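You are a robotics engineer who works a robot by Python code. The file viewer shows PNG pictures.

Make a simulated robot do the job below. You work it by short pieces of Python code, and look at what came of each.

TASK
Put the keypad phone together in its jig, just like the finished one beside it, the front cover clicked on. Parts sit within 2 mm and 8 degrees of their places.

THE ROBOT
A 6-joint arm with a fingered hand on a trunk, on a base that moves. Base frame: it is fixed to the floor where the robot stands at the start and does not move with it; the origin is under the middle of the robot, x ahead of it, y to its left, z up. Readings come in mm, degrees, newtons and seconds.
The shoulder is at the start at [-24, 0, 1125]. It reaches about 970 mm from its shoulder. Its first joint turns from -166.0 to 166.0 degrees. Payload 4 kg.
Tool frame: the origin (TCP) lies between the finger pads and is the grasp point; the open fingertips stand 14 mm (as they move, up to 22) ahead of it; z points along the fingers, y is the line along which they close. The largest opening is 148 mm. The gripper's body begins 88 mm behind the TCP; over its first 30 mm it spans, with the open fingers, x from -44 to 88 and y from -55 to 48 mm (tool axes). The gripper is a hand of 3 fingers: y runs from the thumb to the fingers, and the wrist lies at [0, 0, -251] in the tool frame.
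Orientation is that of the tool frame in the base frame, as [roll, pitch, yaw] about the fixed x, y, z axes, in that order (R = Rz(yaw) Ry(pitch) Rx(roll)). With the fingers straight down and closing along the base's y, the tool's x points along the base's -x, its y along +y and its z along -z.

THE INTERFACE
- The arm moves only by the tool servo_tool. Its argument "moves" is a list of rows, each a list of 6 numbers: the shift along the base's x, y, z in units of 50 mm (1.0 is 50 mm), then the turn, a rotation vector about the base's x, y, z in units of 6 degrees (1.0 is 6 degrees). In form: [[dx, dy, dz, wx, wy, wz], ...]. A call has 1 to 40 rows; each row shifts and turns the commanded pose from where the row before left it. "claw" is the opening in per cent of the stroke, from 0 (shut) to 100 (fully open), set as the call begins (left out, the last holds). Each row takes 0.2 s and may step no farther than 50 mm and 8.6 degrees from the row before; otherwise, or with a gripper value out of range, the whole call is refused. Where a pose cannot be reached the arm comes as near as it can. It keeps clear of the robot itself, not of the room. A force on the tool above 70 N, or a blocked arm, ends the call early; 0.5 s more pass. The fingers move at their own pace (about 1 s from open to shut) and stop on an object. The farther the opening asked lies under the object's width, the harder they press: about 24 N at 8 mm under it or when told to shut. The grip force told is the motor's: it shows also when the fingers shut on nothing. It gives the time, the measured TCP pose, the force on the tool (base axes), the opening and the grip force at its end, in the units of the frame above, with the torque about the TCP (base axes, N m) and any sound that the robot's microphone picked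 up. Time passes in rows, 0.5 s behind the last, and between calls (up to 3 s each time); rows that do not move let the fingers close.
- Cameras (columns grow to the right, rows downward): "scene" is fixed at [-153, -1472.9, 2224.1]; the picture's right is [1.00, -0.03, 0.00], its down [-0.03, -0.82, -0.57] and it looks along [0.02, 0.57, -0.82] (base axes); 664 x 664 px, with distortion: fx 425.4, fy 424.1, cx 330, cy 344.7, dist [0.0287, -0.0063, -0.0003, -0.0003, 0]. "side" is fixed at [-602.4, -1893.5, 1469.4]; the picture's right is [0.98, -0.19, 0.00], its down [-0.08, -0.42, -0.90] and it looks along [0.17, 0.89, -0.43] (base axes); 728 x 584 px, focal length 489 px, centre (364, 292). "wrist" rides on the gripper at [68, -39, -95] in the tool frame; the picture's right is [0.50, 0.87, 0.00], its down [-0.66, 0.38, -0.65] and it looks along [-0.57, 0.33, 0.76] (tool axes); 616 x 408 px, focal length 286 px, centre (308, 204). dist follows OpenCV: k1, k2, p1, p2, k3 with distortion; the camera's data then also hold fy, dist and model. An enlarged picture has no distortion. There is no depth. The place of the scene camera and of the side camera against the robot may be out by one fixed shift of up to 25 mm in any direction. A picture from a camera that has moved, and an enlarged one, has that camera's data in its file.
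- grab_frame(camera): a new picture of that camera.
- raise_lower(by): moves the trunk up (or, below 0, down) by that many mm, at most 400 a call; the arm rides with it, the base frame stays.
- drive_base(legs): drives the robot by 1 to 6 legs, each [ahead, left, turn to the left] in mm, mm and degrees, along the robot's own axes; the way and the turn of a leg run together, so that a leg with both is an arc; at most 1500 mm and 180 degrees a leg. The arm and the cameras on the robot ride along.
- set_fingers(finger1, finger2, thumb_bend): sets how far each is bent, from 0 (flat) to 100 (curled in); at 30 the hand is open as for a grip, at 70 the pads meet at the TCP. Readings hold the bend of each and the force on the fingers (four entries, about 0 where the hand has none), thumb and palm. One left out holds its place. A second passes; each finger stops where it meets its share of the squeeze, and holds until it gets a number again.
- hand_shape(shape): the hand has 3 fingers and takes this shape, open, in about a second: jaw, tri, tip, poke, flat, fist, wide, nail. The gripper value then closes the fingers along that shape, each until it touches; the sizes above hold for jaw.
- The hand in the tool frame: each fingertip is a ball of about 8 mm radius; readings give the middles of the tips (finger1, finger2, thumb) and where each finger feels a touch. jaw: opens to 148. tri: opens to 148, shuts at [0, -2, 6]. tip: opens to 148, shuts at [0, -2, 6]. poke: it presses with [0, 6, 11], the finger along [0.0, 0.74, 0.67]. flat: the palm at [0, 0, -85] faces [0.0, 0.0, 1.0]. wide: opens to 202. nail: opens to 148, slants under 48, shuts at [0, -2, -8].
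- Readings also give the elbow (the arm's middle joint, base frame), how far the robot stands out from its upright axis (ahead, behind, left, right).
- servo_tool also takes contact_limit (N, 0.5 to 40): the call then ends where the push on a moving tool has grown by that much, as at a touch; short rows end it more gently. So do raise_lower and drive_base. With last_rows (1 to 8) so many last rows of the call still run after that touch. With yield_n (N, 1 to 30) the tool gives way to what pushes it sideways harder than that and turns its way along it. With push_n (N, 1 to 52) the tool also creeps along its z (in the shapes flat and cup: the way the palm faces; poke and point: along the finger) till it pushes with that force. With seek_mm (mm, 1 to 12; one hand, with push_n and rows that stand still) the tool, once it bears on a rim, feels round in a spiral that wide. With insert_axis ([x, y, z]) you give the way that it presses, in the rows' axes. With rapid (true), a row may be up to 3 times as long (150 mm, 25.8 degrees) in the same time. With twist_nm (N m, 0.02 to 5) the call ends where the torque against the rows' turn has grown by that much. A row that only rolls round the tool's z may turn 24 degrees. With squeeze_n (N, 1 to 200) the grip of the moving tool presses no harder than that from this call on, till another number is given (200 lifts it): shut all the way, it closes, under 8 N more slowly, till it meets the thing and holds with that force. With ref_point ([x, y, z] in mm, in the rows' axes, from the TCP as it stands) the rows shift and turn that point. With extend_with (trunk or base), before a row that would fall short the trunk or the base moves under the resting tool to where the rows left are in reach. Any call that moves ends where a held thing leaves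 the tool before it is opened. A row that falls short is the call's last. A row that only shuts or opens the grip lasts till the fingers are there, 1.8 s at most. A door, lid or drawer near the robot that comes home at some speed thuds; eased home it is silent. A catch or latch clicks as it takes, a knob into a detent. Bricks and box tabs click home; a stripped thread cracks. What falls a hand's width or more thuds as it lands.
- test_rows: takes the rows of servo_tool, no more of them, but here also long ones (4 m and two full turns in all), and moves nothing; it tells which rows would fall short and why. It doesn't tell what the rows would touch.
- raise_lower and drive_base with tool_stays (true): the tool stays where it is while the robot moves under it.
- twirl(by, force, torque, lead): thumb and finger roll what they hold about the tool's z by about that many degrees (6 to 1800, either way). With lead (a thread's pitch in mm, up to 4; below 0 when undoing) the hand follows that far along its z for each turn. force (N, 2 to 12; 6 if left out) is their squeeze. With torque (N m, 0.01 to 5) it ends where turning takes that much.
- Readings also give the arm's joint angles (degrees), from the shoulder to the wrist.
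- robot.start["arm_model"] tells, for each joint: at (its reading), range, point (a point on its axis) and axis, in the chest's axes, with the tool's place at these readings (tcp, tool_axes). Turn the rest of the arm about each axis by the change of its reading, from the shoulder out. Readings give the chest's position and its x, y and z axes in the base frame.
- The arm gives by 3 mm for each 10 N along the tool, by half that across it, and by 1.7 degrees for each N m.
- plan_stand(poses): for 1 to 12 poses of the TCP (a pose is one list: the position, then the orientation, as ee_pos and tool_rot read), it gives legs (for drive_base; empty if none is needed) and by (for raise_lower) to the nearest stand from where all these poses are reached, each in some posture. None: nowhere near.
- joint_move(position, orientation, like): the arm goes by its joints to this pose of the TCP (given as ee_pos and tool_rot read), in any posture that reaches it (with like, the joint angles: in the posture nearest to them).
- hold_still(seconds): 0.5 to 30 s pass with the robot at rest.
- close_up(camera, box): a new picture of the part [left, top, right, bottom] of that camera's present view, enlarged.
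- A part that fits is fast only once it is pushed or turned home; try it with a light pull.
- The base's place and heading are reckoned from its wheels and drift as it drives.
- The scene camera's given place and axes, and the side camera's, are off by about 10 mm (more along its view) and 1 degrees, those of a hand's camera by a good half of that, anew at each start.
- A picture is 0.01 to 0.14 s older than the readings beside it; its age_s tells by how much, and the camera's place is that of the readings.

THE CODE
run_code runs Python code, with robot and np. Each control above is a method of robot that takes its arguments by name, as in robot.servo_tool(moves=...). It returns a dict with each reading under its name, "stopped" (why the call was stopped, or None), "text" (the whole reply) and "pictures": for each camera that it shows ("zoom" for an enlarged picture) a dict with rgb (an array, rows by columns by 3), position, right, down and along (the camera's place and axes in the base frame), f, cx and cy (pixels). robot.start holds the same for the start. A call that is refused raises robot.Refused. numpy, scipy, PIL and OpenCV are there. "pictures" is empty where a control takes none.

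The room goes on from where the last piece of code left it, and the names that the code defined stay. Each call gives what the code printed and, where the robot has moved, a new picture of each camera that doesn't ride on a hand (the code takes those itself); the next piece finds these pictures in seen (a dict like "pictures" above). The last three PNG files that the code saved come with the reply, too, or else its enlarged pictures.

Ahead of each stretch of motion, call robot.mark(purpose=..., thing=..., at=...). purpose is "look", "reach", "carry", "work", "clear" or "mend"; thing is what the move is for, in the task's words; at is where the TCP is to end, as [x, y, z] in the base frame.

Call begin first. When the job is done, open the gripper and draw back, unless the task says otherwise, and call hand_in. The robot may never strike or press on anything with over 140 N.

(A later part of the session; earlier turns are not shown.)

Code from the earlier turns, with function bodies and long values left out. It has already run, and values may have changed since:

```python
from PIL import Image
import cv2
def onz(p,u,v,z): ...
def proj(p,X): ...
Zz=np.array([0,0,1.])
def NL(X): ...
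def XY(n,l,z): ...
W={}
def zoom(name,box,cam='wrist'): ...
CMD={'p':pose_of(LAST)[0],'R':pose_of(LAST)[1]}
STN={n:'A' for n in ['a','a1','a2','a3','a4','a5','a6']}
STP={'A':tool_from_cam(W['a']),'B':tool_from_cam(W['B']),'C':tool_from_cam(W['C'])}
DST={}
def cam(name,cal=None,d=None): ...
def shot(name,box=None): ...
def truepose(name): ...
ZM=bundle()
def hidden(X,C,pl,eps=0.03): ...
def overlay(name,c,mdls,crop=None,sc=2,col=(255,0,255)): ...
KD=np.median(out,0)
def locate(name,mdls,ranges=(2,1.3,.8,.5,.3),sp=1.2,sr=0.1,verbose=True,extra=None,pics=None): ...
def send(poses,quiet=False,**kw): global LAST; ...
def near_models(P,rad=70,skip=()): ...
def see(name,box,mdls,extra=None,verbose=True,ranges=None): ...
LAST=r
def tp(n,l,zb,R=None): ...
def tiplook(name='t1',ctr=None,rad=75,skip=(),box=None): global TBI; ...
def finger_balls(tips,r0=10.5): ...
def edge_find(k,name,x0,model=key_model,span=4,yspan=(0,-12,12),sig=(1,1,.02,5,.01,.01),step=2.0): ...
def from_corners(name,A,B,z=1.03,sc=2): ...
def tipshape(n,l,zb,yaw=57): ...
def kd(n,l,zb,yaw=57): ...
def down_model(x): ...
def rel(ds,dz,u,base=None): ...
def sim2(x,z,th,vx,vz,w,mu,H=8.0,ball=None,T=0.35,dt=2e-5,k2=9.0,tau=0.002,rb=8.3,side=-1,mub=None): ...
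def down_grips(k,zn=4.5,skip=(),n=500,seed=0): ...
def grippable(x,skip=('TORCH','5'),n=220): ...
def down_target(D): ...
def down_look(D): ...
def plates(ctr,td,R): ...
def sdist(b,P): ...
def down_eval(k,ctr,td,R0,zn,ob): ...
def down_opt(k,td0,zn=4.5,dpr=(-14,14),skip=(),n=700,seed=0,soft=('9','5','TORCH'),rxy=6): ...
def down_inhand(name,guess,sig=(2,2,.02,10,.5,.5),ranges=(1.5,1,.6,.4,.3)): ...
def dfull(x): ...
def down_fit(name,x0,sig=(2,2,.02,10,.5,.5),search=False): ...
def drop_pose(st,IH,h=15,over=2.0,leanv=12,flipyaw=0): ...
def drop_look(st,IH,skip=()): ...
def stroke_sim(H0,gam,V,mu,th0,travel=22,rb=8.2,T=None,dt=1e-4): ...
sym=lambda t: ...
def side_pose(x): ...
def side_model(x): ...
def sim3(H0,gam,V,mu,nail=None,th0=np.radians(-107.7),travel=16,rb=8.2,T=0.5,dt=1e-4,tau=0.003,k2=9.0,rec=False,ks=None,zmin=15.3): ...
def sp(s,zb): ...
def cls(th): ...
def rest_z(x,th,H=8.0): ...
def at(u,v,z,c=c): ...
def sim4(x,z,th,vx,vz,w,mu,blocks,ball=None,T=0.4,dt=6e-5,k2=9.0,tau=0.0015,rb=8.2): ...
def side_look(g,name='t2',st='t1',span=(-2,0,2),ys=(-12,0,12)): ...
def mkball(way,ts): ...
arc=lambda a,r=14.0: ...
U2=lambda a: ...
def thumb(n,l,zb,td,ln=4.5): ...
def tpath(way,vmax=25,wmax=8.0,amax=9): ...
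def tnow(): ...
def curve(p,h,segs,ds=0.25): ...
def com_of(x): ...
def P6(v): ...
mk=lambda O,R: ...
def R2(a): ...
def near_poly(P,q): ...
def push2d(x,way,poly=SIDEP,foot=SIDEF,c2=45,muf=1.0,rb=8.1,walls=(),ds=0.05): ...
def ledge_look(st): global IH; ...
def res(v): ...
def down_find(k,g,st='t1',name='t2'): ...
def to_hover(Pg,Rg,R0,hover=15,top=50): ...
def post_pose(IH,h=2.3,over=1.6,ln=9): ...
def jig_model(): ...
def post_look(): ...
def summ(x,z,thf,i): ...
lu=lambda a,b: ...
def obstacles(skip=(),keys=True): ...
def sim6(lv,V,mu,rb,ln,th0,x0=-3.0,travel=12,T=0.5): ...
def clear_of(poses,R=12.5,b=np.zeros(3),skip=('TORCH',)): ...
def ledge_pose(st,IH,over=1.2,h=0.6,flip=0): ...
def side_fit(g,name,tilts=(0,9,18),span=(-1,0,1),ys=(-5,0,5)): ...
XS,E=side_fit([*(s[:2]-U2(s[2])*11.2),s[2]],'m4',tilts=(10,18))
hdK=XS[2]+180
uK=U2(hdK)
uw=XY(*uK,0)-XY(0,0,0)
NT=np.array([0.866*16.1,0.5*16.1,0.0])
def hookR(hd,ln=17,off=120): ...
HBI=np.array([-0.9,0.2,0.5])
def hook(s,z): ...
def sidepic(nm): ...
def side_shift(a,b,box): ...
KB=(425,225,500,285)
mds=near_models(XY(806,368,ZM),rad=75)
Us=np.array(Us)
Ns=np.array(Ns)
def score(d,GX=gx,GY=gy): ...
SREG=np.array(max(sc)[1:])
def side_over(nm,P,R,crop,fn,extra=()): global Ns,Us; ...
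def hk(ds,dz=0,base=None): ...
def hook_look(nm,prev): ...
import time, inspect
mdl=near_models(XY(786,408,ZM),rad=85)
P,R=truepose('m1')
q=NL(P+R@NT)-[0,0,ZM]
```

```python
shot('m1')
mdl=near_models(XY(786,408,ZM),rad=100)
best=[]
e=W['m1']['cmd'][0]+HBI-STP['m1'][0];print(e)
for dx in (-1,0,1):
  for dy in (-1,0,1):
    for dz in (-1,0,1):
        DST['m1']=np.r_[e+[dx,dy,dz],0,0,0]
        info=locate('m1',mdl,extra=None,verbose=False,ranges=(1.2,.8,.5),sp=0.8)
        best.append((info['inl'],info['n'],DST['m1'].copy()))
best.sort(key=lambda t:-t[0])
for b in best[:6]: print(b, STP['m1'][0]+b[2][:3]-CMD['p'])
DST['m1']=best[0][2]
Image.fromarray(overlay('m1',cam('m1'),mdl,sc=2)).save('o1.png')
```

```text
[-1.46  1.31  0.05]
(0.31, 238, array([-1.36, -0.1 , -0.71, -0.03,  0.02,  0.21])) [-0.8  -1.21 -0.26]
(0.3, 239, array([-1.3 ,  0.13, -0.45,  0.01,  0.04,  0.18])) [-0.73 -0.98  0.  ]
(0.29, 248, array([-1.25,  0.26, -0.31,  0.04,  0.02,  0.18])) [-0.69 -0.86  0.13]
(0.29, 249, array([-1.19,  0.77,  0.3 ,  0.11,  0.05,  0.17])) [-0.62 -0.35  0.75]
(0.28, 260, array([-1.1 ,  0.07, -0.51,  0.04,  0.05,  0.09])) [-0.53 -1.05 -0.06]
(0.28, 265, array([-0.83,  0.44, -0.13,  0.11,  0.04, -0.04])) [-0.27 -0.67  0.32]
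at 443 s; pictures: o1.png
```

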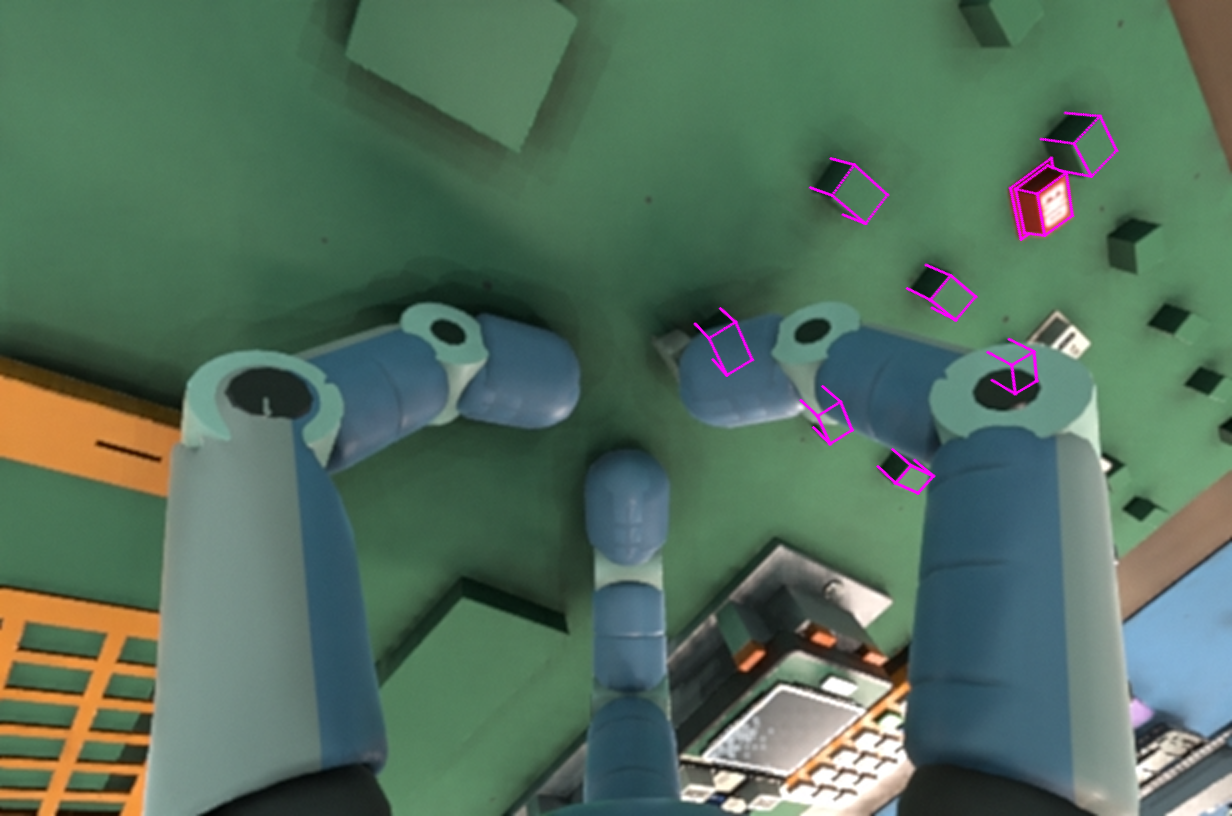

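```python
DST['m1']=best[2][2]
shot('m4',[305,158,365,198]);STN['m4']='m1'
img=W['m4']['rgb'];print(img.shape)
im=np.clip((img/255.)**0.7*300,0,255).astype(np.uint8)
Image.fromarray(im).resize((img.shape[1]*2,img.shape[0]*2),Image.LANCZOS).save('o1.png')
p=zoom('sE',[609,212,621,222],'side');Image.fromarray(p['rgb']).save('o2.png')
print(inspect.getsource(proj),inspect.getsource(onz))
```

```text
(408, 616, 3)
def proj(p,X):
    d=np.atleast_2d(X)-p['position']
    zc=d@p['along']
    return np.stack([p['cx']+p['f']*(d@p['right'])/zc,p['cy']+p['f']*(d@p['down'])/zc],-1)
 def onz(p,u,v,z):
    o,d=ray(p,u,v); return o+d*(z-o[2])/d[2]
at 443 s; pictures: o1.png, o2.png
```

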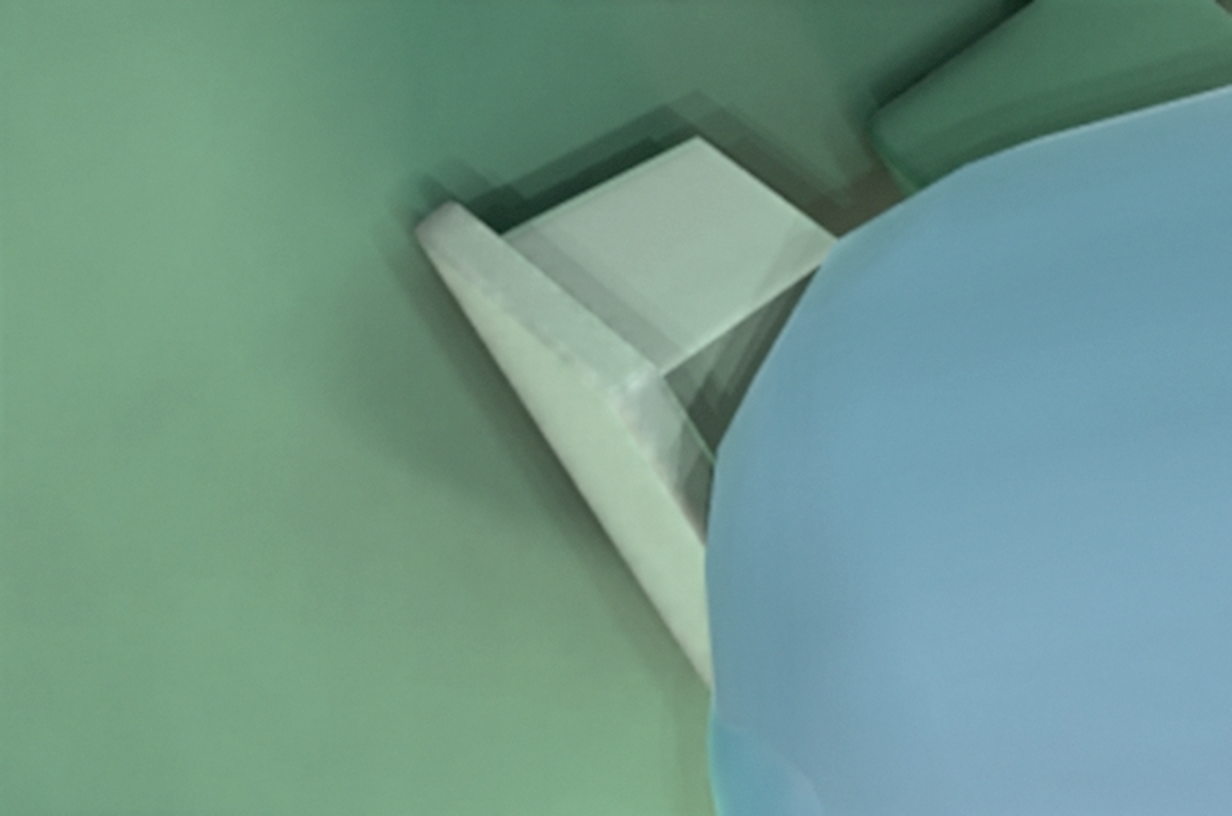

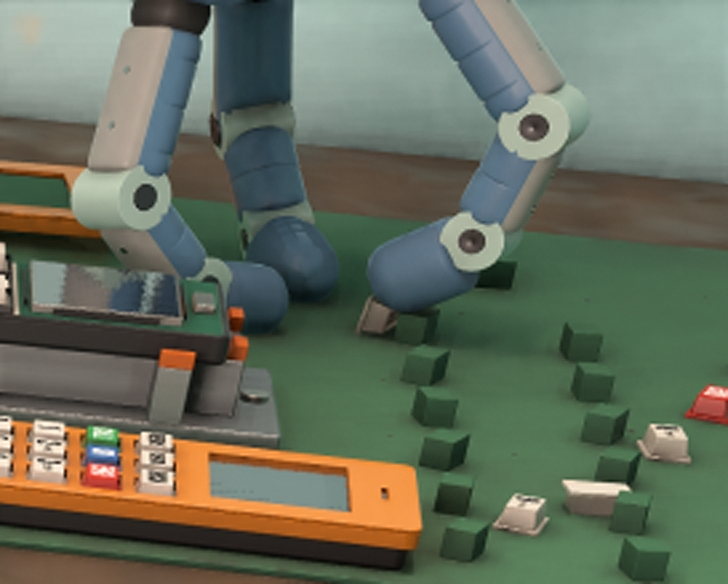

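```python
from scipy.optimize import least_squares
c=cam('m4')
def corner_fit(c,pts,lines,x0,sc=2,free_z=False):
    def res(x):
        O,R=side_pose(np.r_[x[:4],x[4] if free_z else 0,1]);r=[]
        for q,uv in pts: r+=list(proj(c,O+R@np.array(q))[0]*sc-uv)
        for a,b,uv in lines:
            A,B=proj(c,np.array([O+R@np.array(a),O+R@np.array(b)]))*sc;t=(B-A)/np.linalg.norm(B-A);d=np.array(uv)-A;r.append(t[0]*d[1]-t[1]*d[0])
        return np.array(r)
    s=least_squares(res,x0);return s.x,s.fun
a,b,t,a1,b1,a2,b2,h=KD
for sg in (1,-1):
    pts=[((a,sg*b,0),(418,232)),((a,sg*b,t),(457,200)),((-a,sg*b,0),(608,392)),((-a,sg*b,t),(662,372)),((a2,sg*b2,h),(697,137))]
    lines=[((a,b,0),(a,-b,0),(712,690)),((-a,b,0),(-a,-b,0),(706,550)),((a2,sg*b2,h),(-a2,sg*b2,h),(836,240)),((-a1,sg*b1,t),(-a2,sg*b2,h),(820,265))]
    x,f=corner_fit(c,pts,lines,np.r_[XS[:4]]);print(sg,x,np.round(f))
    O,R=side_pose(np.r_[x,0,1]);print('top edge',NL(O+R@[-a,0,t])-[0,0,ZM])
P,R=truepose('m1');print('nail',NL(P+R@NT)-[0,0,ZM], 'touch',NL(P+R@[15.2,6,-0.7])-[0,0,ZM],'tip',NL(P+R@[18,11.3,-7.7])-[0,0,ZM])
```

```text
1 [775.72 414.76 -20.84   6.46] [-5. -5. -7. -2.  8. 10. -6. -1.  4. -3. -0.  3.  3. -5.]
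top edge [776.83 414.33  10.52]
-1 [781.81 427.53 -25.99   2.47] [ 29.   8.  30.  16.  16.  46.   5.  41.  -8. -73. -35. -24.  25.  56.]
top edge [782.22 427.33  10.58]
nail [777.41 413.55   8.93] touch [778.13 415.85   9.62] tip [779.61 411.86  17.8 ]
at 443 s; pictures: none, as the robot has not moved
```

```python
robot.mark(purpose='work',thing='TORCH key',at=list(hk(3)[0]))
r=send([hk(1),hk(2),hk(3)])
def hl(nm='m4',box=[295,150,370,200]):
    shot('m1');e=CMD['p']+[-0.7,-0.8,0.1]-STP['m1'][0];DST['m1']=np.r_[e,0,0,0]
    info=locate('m1',near_models(XY(786,408,ZM),rad=100),extra=None,verbose=False,ranges=(1.0,.8,.5),sp=0.6)
    P,R=truepose('m1');print('true-cmd',P-CMD['p'],info['inl'],'nail',NL(P+R@NT)-[0,0,ZM])
    shot(nm,box);STN[nm]='m1';img=W[nm]['rgb'];im=np.clip((img/255.)**0.7*300,0,255).astype(np.uint8)
    Image.fromarray(im).resize((img.shape[1]*2,img.shape[0]*2),Image.LANCZOS).save('o1.png')
    sidepic('sF');Image.fromarray(W['sF']['rgb'][230:400,230:450]).resize((880,680),Image.LANCZOS).save('o2.png')
    print([l for l in LAST['text'].split('\n') if l.startswith(('finger forces','touch','contact_force'))])
hl()
```

```text
t 443.9 stop None NL [760.23 420.13   5.47] F [-0.5, 0.4, 0.6] gap 25.6 gf 0.2 ff [0.6, 0.0, 0.0] tips [[18.0, 11.3, -7.7], [-18.3, 9.6, -8.0], [-0.7, -21.0, -7.8]] touch [[14.7, 7.2, 0.0], None, None]
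true-cmd [-0.48 -1.06  0.21] 0.29 nail [774.89 414.54   8.99]
['contact_force: [-0.5, 0.4, 0.6]', 'finger forces: [0.6, 0.0, 0.0, 0.0, 0.0, 0.0]', 'touch: [[14.7, 7.2, 0.0], -, -]']
at 444 s; pictures: scene, side, o1.png, o2.png
```

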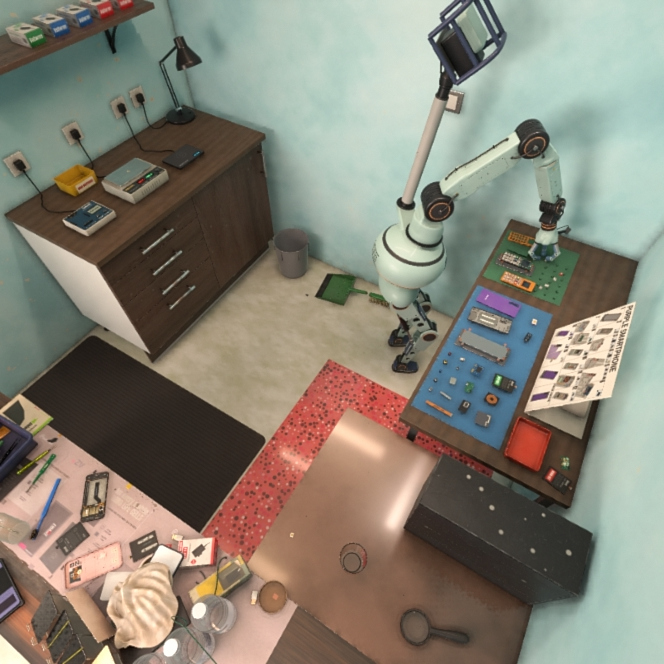

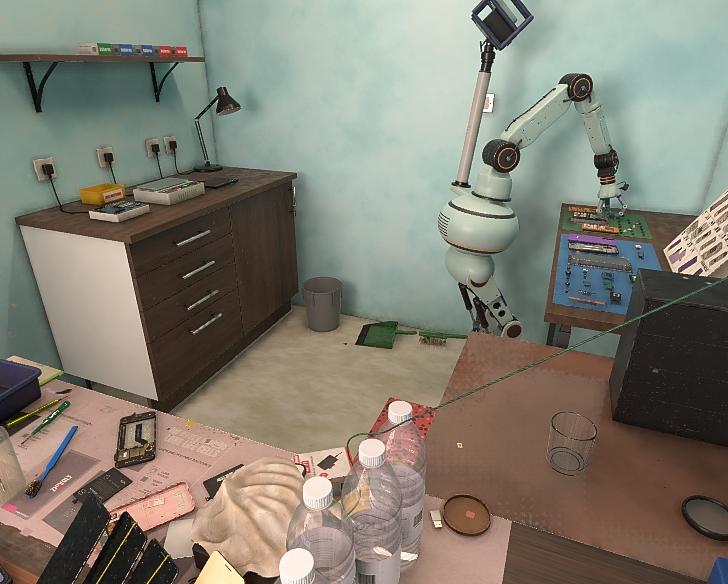

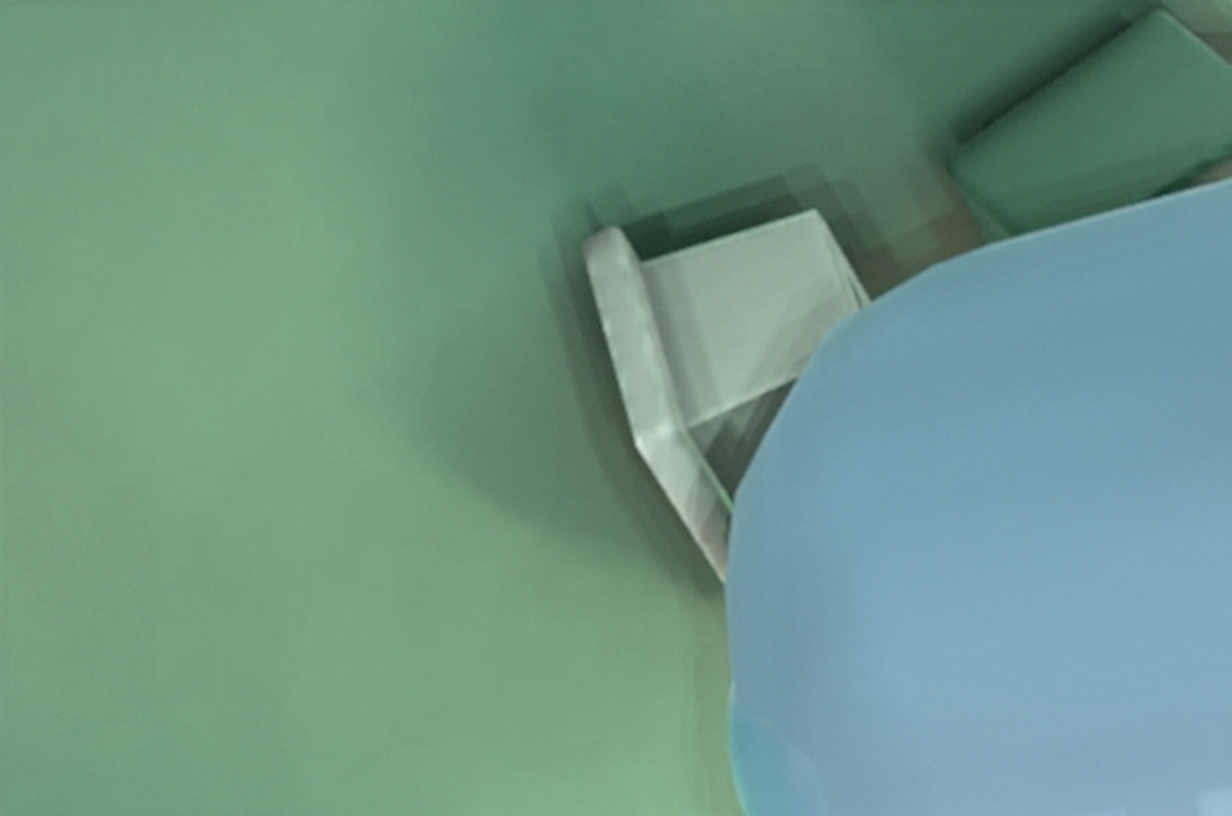

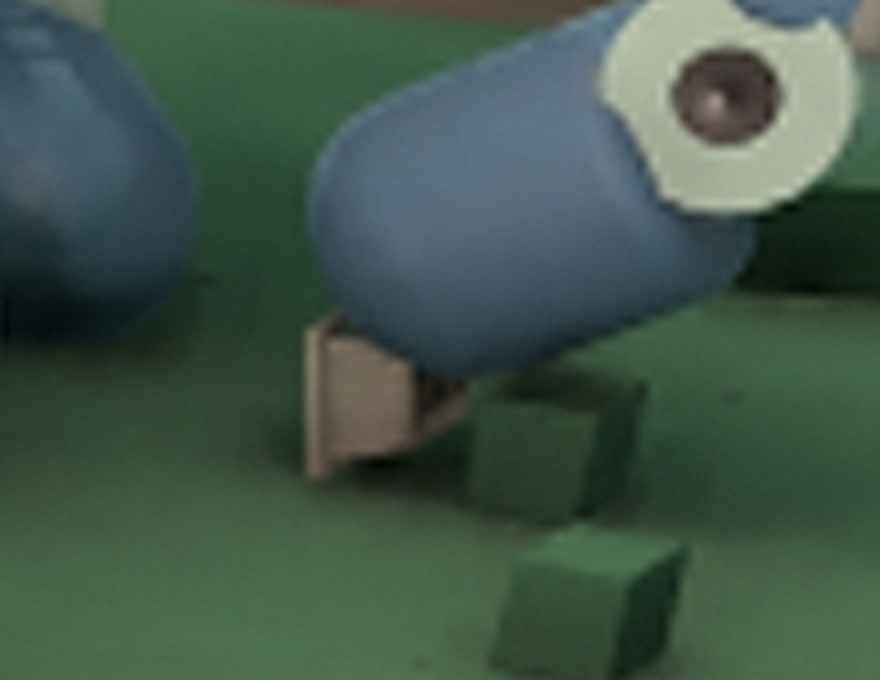

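```python
c=cam('m4');sg=1
pts=[((a,b,0),(585,245)),((a,b,t),(620,228)),((-a,b,0),(637,447)),((-a,b,t),(680,430)),((a2,b2,h),(817,210))]
lines=[((-a,b,0),(-a,-b,0),(724,582)),((-a,b,t),(-a,-b,t),(733,512)),((a2,b2,h),(-a2,b2,h),(866,305)),((-a1,b1,t),(-a2,b2,h),(803,377)),((a1,b1,t),(a2,b2,h),(642,264))]
x,f=corner_fit(c,pts,lines,np.r_[XS[:4]]);print(x,np.round(f))
O,R=side_pose(np.r_[x,0,1]);print('top edge',NL(O+R@[-a,0,t])-[0,0,ZM],'corner',NL(O+R@[-a1,0,t])-[0,0,ZM])
```

```text
[776.06 414.7  -21.16 -11.53] [ -2.  -4.  -4.  -5.   5.  -1.  -2.  -2.   4.  -3.   3.  -2.  -8.  -3. -10.]
top edge [774.09 415.46  10.37] corner [774.3  415.38   9.25]
at 444 s; pictures: none, as the robot has not moved
```

```python
b0=CMD['p'].copy()
pts_=[(1,0),(2,.1),(3,.4),(4,.9),(5,1.7),(6,2.8),(6.8,4.5),(7.2,8),(7.2,13)]
robot.mark(purpose='work',thing='TORCH key',at=list(hk(*pts_[-1],base=b0)[0]))
r=send([hk(s_,z_,base=b0) for s_,z_ in pts_])
hl(box=[270,130,390,210])
```

```text
t 446.3 stop None NL [754.06 421.73  17.07] F [0.1, 0.4, 0.3] gap 26.2 gf 0.1 ff [0.1, 0.1, 0.1] tips [[18.0, 11.3, -7.7], [-18.3, 9.6, -8.0], [-0.7, -21.0, -7.8]] touch None
true-cmd [-0.51 -1.56 -0.26] 0.29 nail [768.42 416.69  21.52]
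['contact_force: [0.1, 0.4, 0.3]', 'finger forces: [0.1, 0.1, 0.0, 0.0, 0.1, 0.0]']
at 446 s; pictures: scene, side, o1.png, o2.png
```

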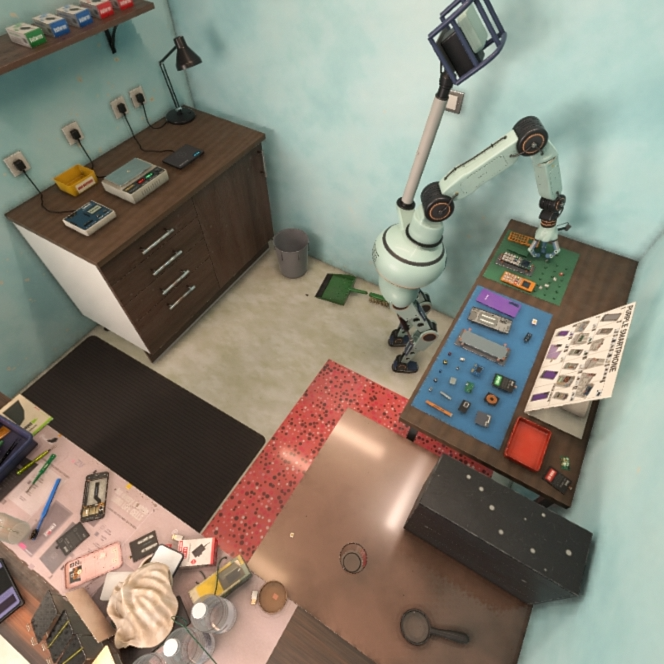

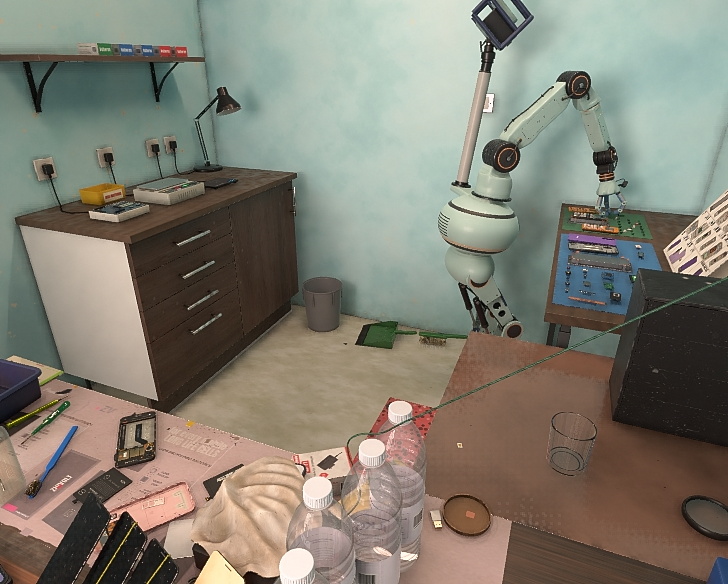

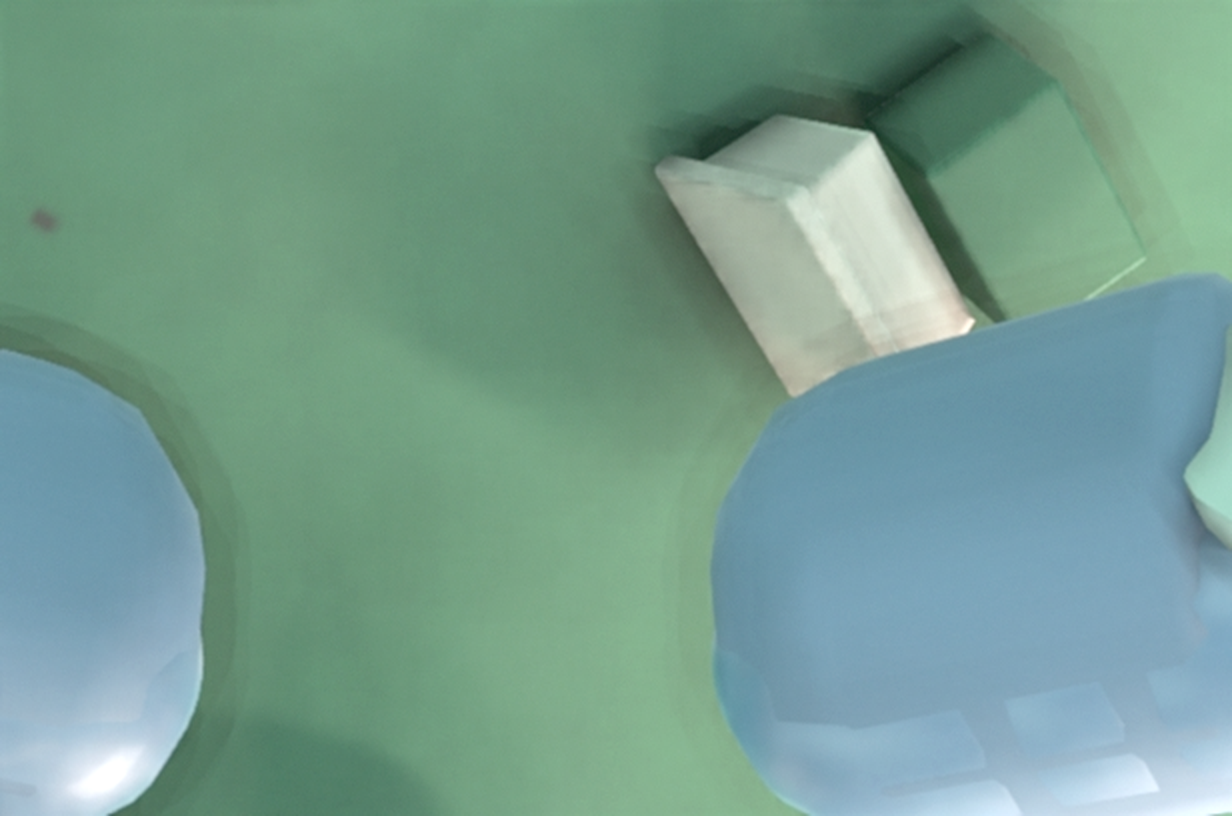

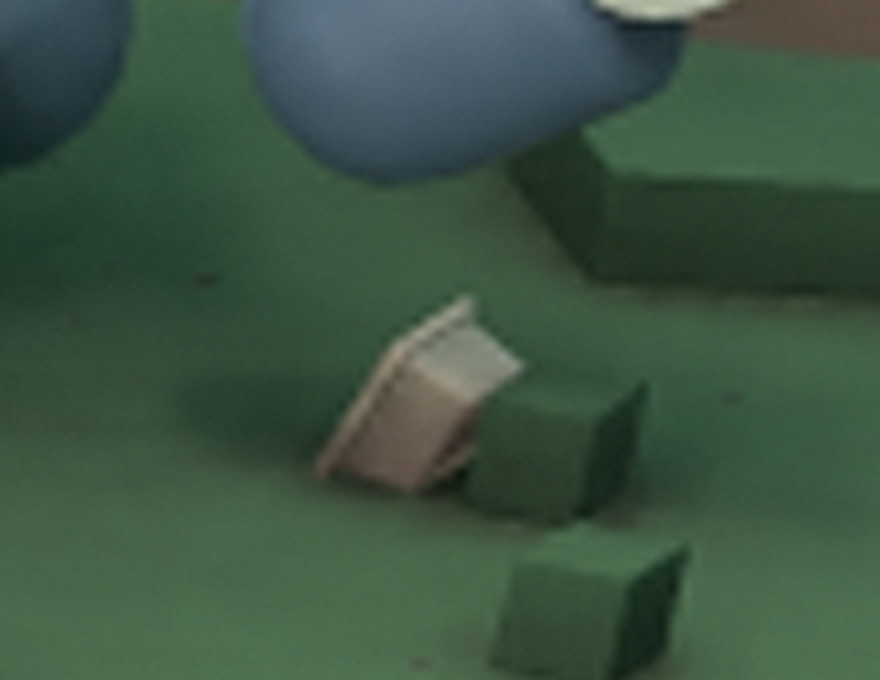

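```python
x,E2=side_fit(np.r_[776.0,414.7,-21],'m4',tilts=(17,))
print(b0,CMD['p'])
```

```text
side [776.   414.94 -20.09  17.84  -0.01   1.  ] 0.97 226 top edge [779.05 413.83  10.07]
[867.04 -60.9  855.4 ] [862.79 -55.08 868.4 ]
at 446 s; pictures: o2.png
```

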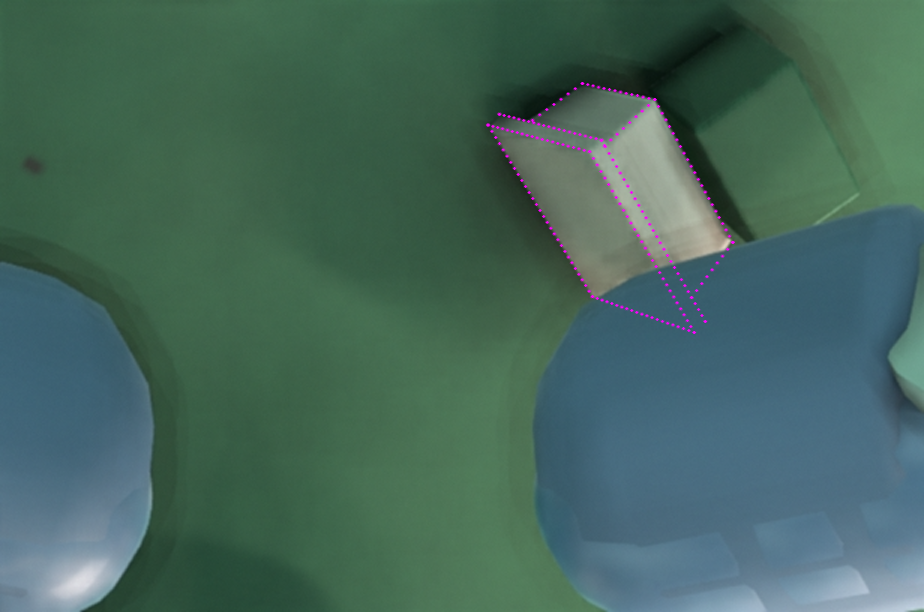

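```python
pts_=[(5,11.5),(0.5,8.5),(-4,5.5),(-7.5,2.6),(-8.8,0.6),(-8.3,-0.1),(-7,-0.1),(-5,-0.1),(-3,-0.1),(-1.3,-0.1),(0,-0.1)]
robot.mark(purpose='mend',thing='TORCH key',at=list(hk(*pts_[-1],base=b0)[0]))
r=send([hk(s_,z_,base=b0) for s_,z_ in pts_])
hl()
```

```text
t 448.8 stop None NL [761.01 420.4    4.17] F [-0.4, -0.5, 1.3] gap 26.2 gf 0.0 ff [1.2, 0.0, 0.0] tips [[18.0, 11.3, -7.7], [-18.3, 9.6, -8.0], [-0.7, -21.0, -7.8]] touch [[13.7, 7.3, -1.0], None, None]
true-cmd [-0.22 -0.49  0.51] 0.29 nail [774.79 415.12   9.2 ]
['contact_force: [-0.4, -0.5, 1.3]', 'finger forces: [1.2, 0.0, 0.0, 0.0, 0.0, 0.1]', 'touch: [[13.7, 7.3, -1.0], -, -]']
at 449 s; pictures: scene, side, o1.png, o2.png
```

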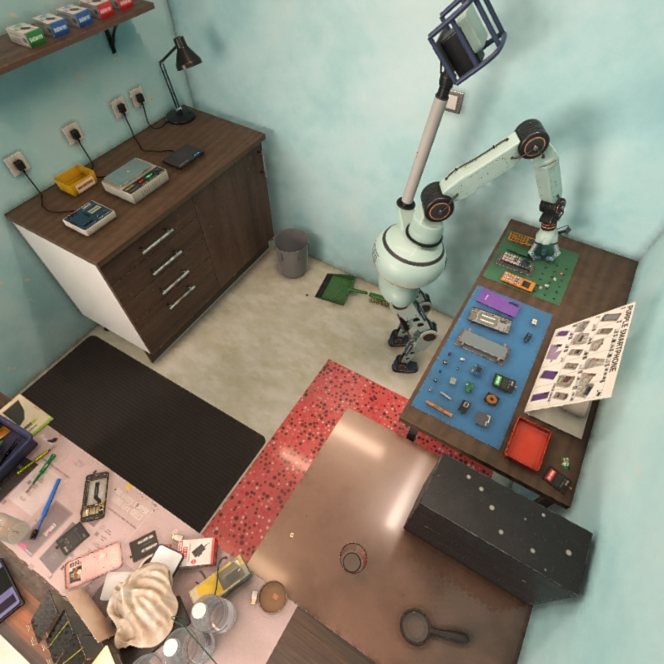

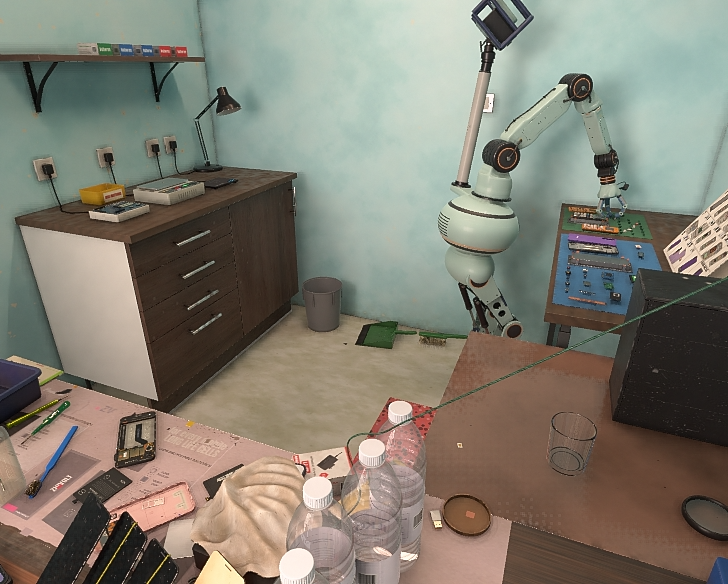

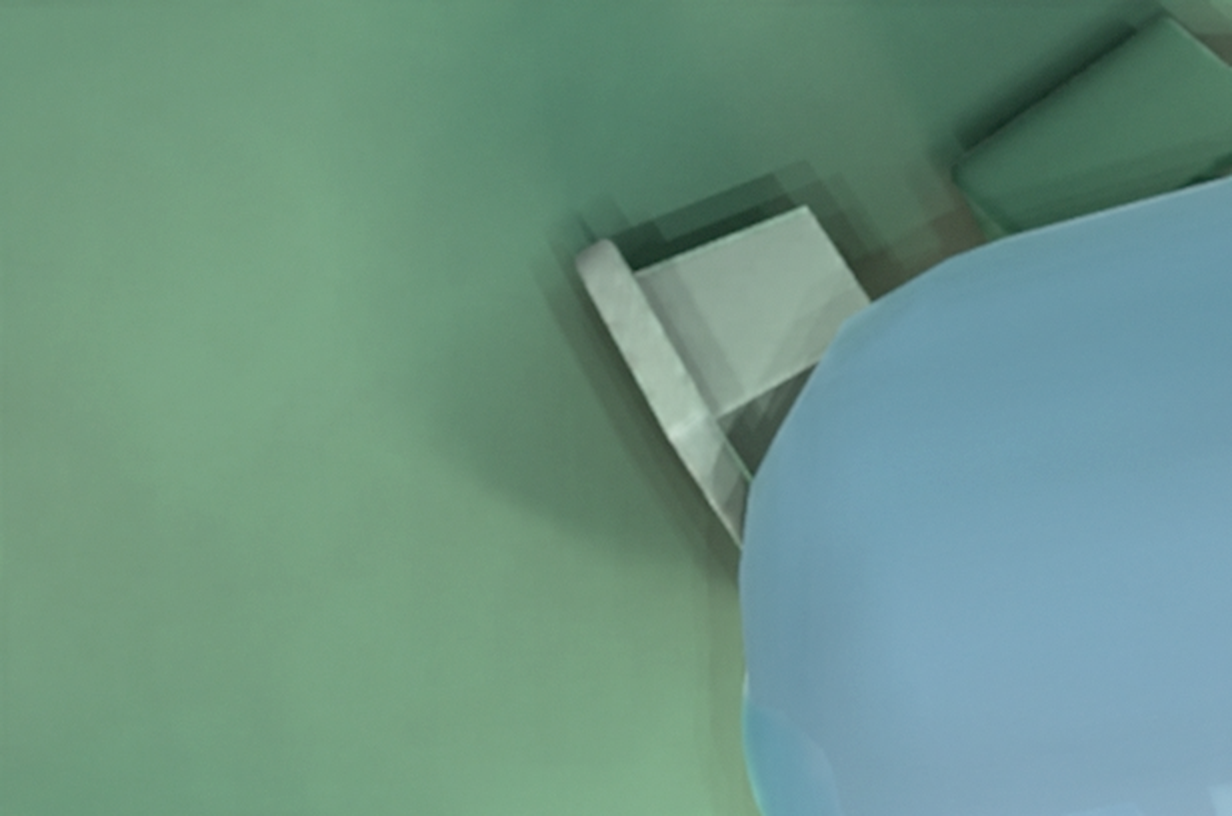

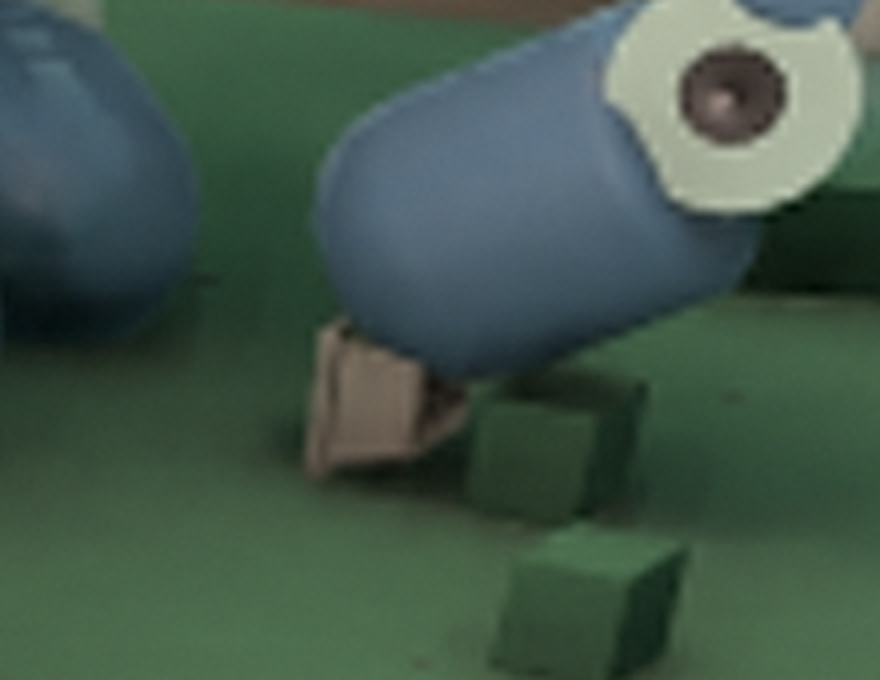

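```python
pts_=[(1.5,-0.1),(3,-0.1),(4.5,-0.1)]
robot.mark(purpose='mend',thing='TORCH key',at=list(hk(*pts_[-1],base=b0)[0]))
r=send([hk(s_,z_,base=b0) for s_,z_ in pts_])
hl()
```

```text
t 450.2 stop None NL [756.1  420.79   2.97] F [-0.2, -0.7, 2.2] gap 26.2 gf 0.0 ff [1.7, 0.0, 0.0] tips [[19.0, 9.7, -7.9], [-18.3, 9.6, -8.0], [-0.7, -21.0, -7.8]] touch [[18.3, 9.8, -0.5], None, None]
true-cmd [-0.64 -1.13  0.09] 0.31 nail [770.59 415.99   8.78]
['contact_force: [-0.2, -0.7, 2.2]', 'finger forces: [1.7, 0.0, 0.0, 0.1, 0.0, 0.0]', 'touch: [[18.3, 9.8, -0.5], -, -]']
at 450 s; pictures: scene, side, o1.png, o2.png
```

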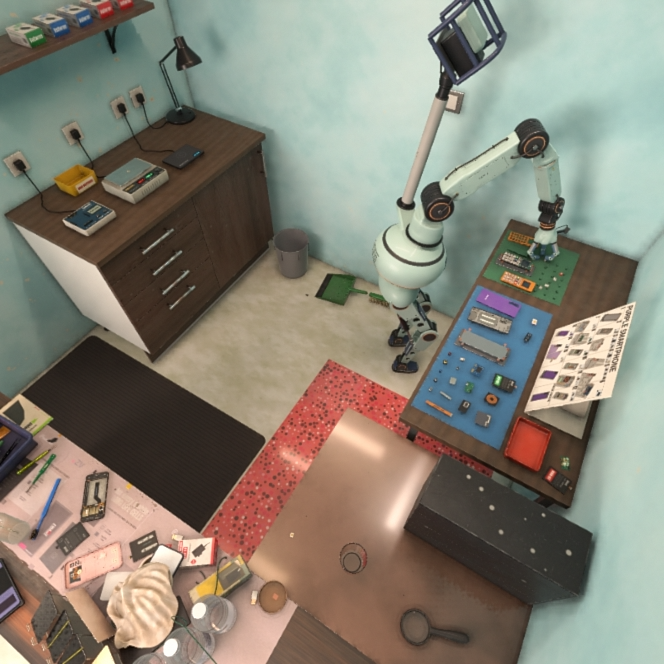

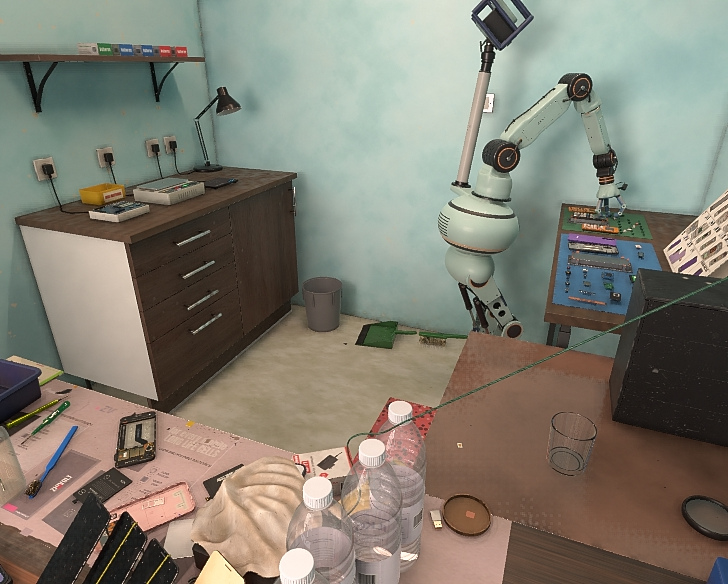

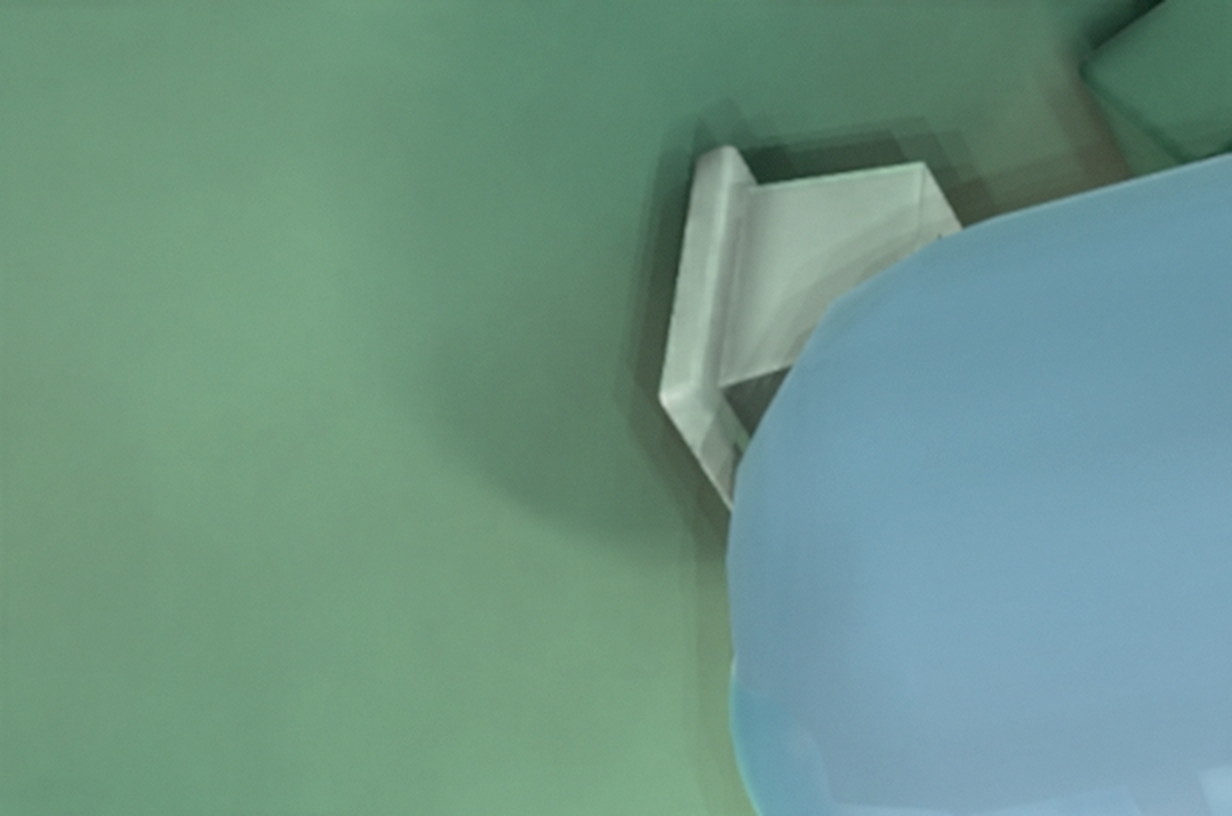

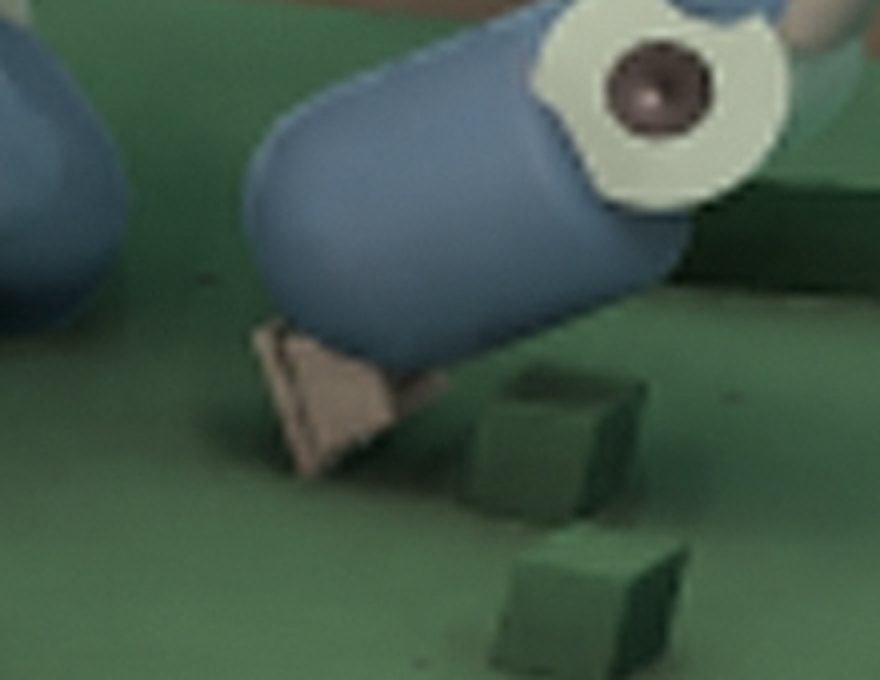

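```python
c=cam('m4')
pts=[((a,b,0),(697,162)),((a,b,t),(731,145)),((-a,b,0),(660,397)),((a2,b2,h),(922,162)),((a1,b1,t),(747,187)),((-a1,b1,t),(719,387))]
lines=[((-a,b,0),(-a,-b,0),(730,508)),((a2,b2,h),(-a2,b2,h),(918,250)),((-a1,b1,t),(-a2,b2,h),(790,368)),((a2,b2,h),(a2,-b2,h),(960,226))]
x,f=corner_fit(c,pts,lines,np.r_[776,415,-21,-25,0],free_z=True);print(x,np.round(f))
x,f=corner_fit(c,pts,lines,np.r_[776,415,-21,-25]);print(x,np.round(f))
O,R=side_pose(np.r_[x,0,1]);print('top edge',NL(O+R@[-a,0,t])-[0,0,ZM],'corner',NL(O+R@[-a1,0,t])-[0,0,ZM],'cap corner',NL(O+R@[-a2,0,h])-[0,0,ZM])
P,R=truepose('m1');print(NL(P+R@[19,9.7,-7.9])-[0,0,ZM],NL(P+R@[18.3,9.8,-.5])-[0,0,ZM])
```

```text
[775.21 414.02 -21.02 -27.86  -1.58] [ 1. -8.  0. -3.  1.  0.  2. -1. -1. 11.  1.  2.  1. -3.  1. -0.]
[775.32 415.03 -21.63 -27.34] [-1. -8. -1. -4.  1.  0.  4. -1. -3. 11.  1.  2. -1.  0.  0.  1.]
top edge [770.8  416.82   9.41] corner [771.29 416.62   8.39] cap corner [775.78 414.84  10.31]
[773.47 416.08  17.86] [774.84 415.09  10.62]
at 450 s; pictures: none, as the robot has not moved
```

```python
pts_=[(6,-0.1),(7.5,-0.1),(9,0),(10.3,0.3),(11.3,1.2),(12,3.5),(12,8),(12,13)]
robot.mark(purpose='mend',thing='TORCH key',at=list(hk(*pts_[-1],base=b0)[0]))
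r=send([hk(s_,z_,base=b0) for s_,z_ in pts_])
hl(box=[270,130,390,210])
```

```text
t 452.2 stop None NL [748.36 422.8   18.07] F [0.2, 1.1, 0.2] gap 26.2 gf 0.0 ff [0.0, 0.1, 0.0] tips [[19.0, 9.7, -7.9], [-18.3, 9.6, -8.0], [-0.7, -21.0, -7.8]] touch None
true-cmd [-1.12 -1.01  0.08] 0.3 nail [763.13 418.56  21.86]
['contact_force: [0.2, 1.1, 0.2]', 'finger forces: [0.0, 0.1, 0.0, 0.1, 0.0, 0.0]']
at 452 s; pictures: scene, side, o1.png, o2.png
```

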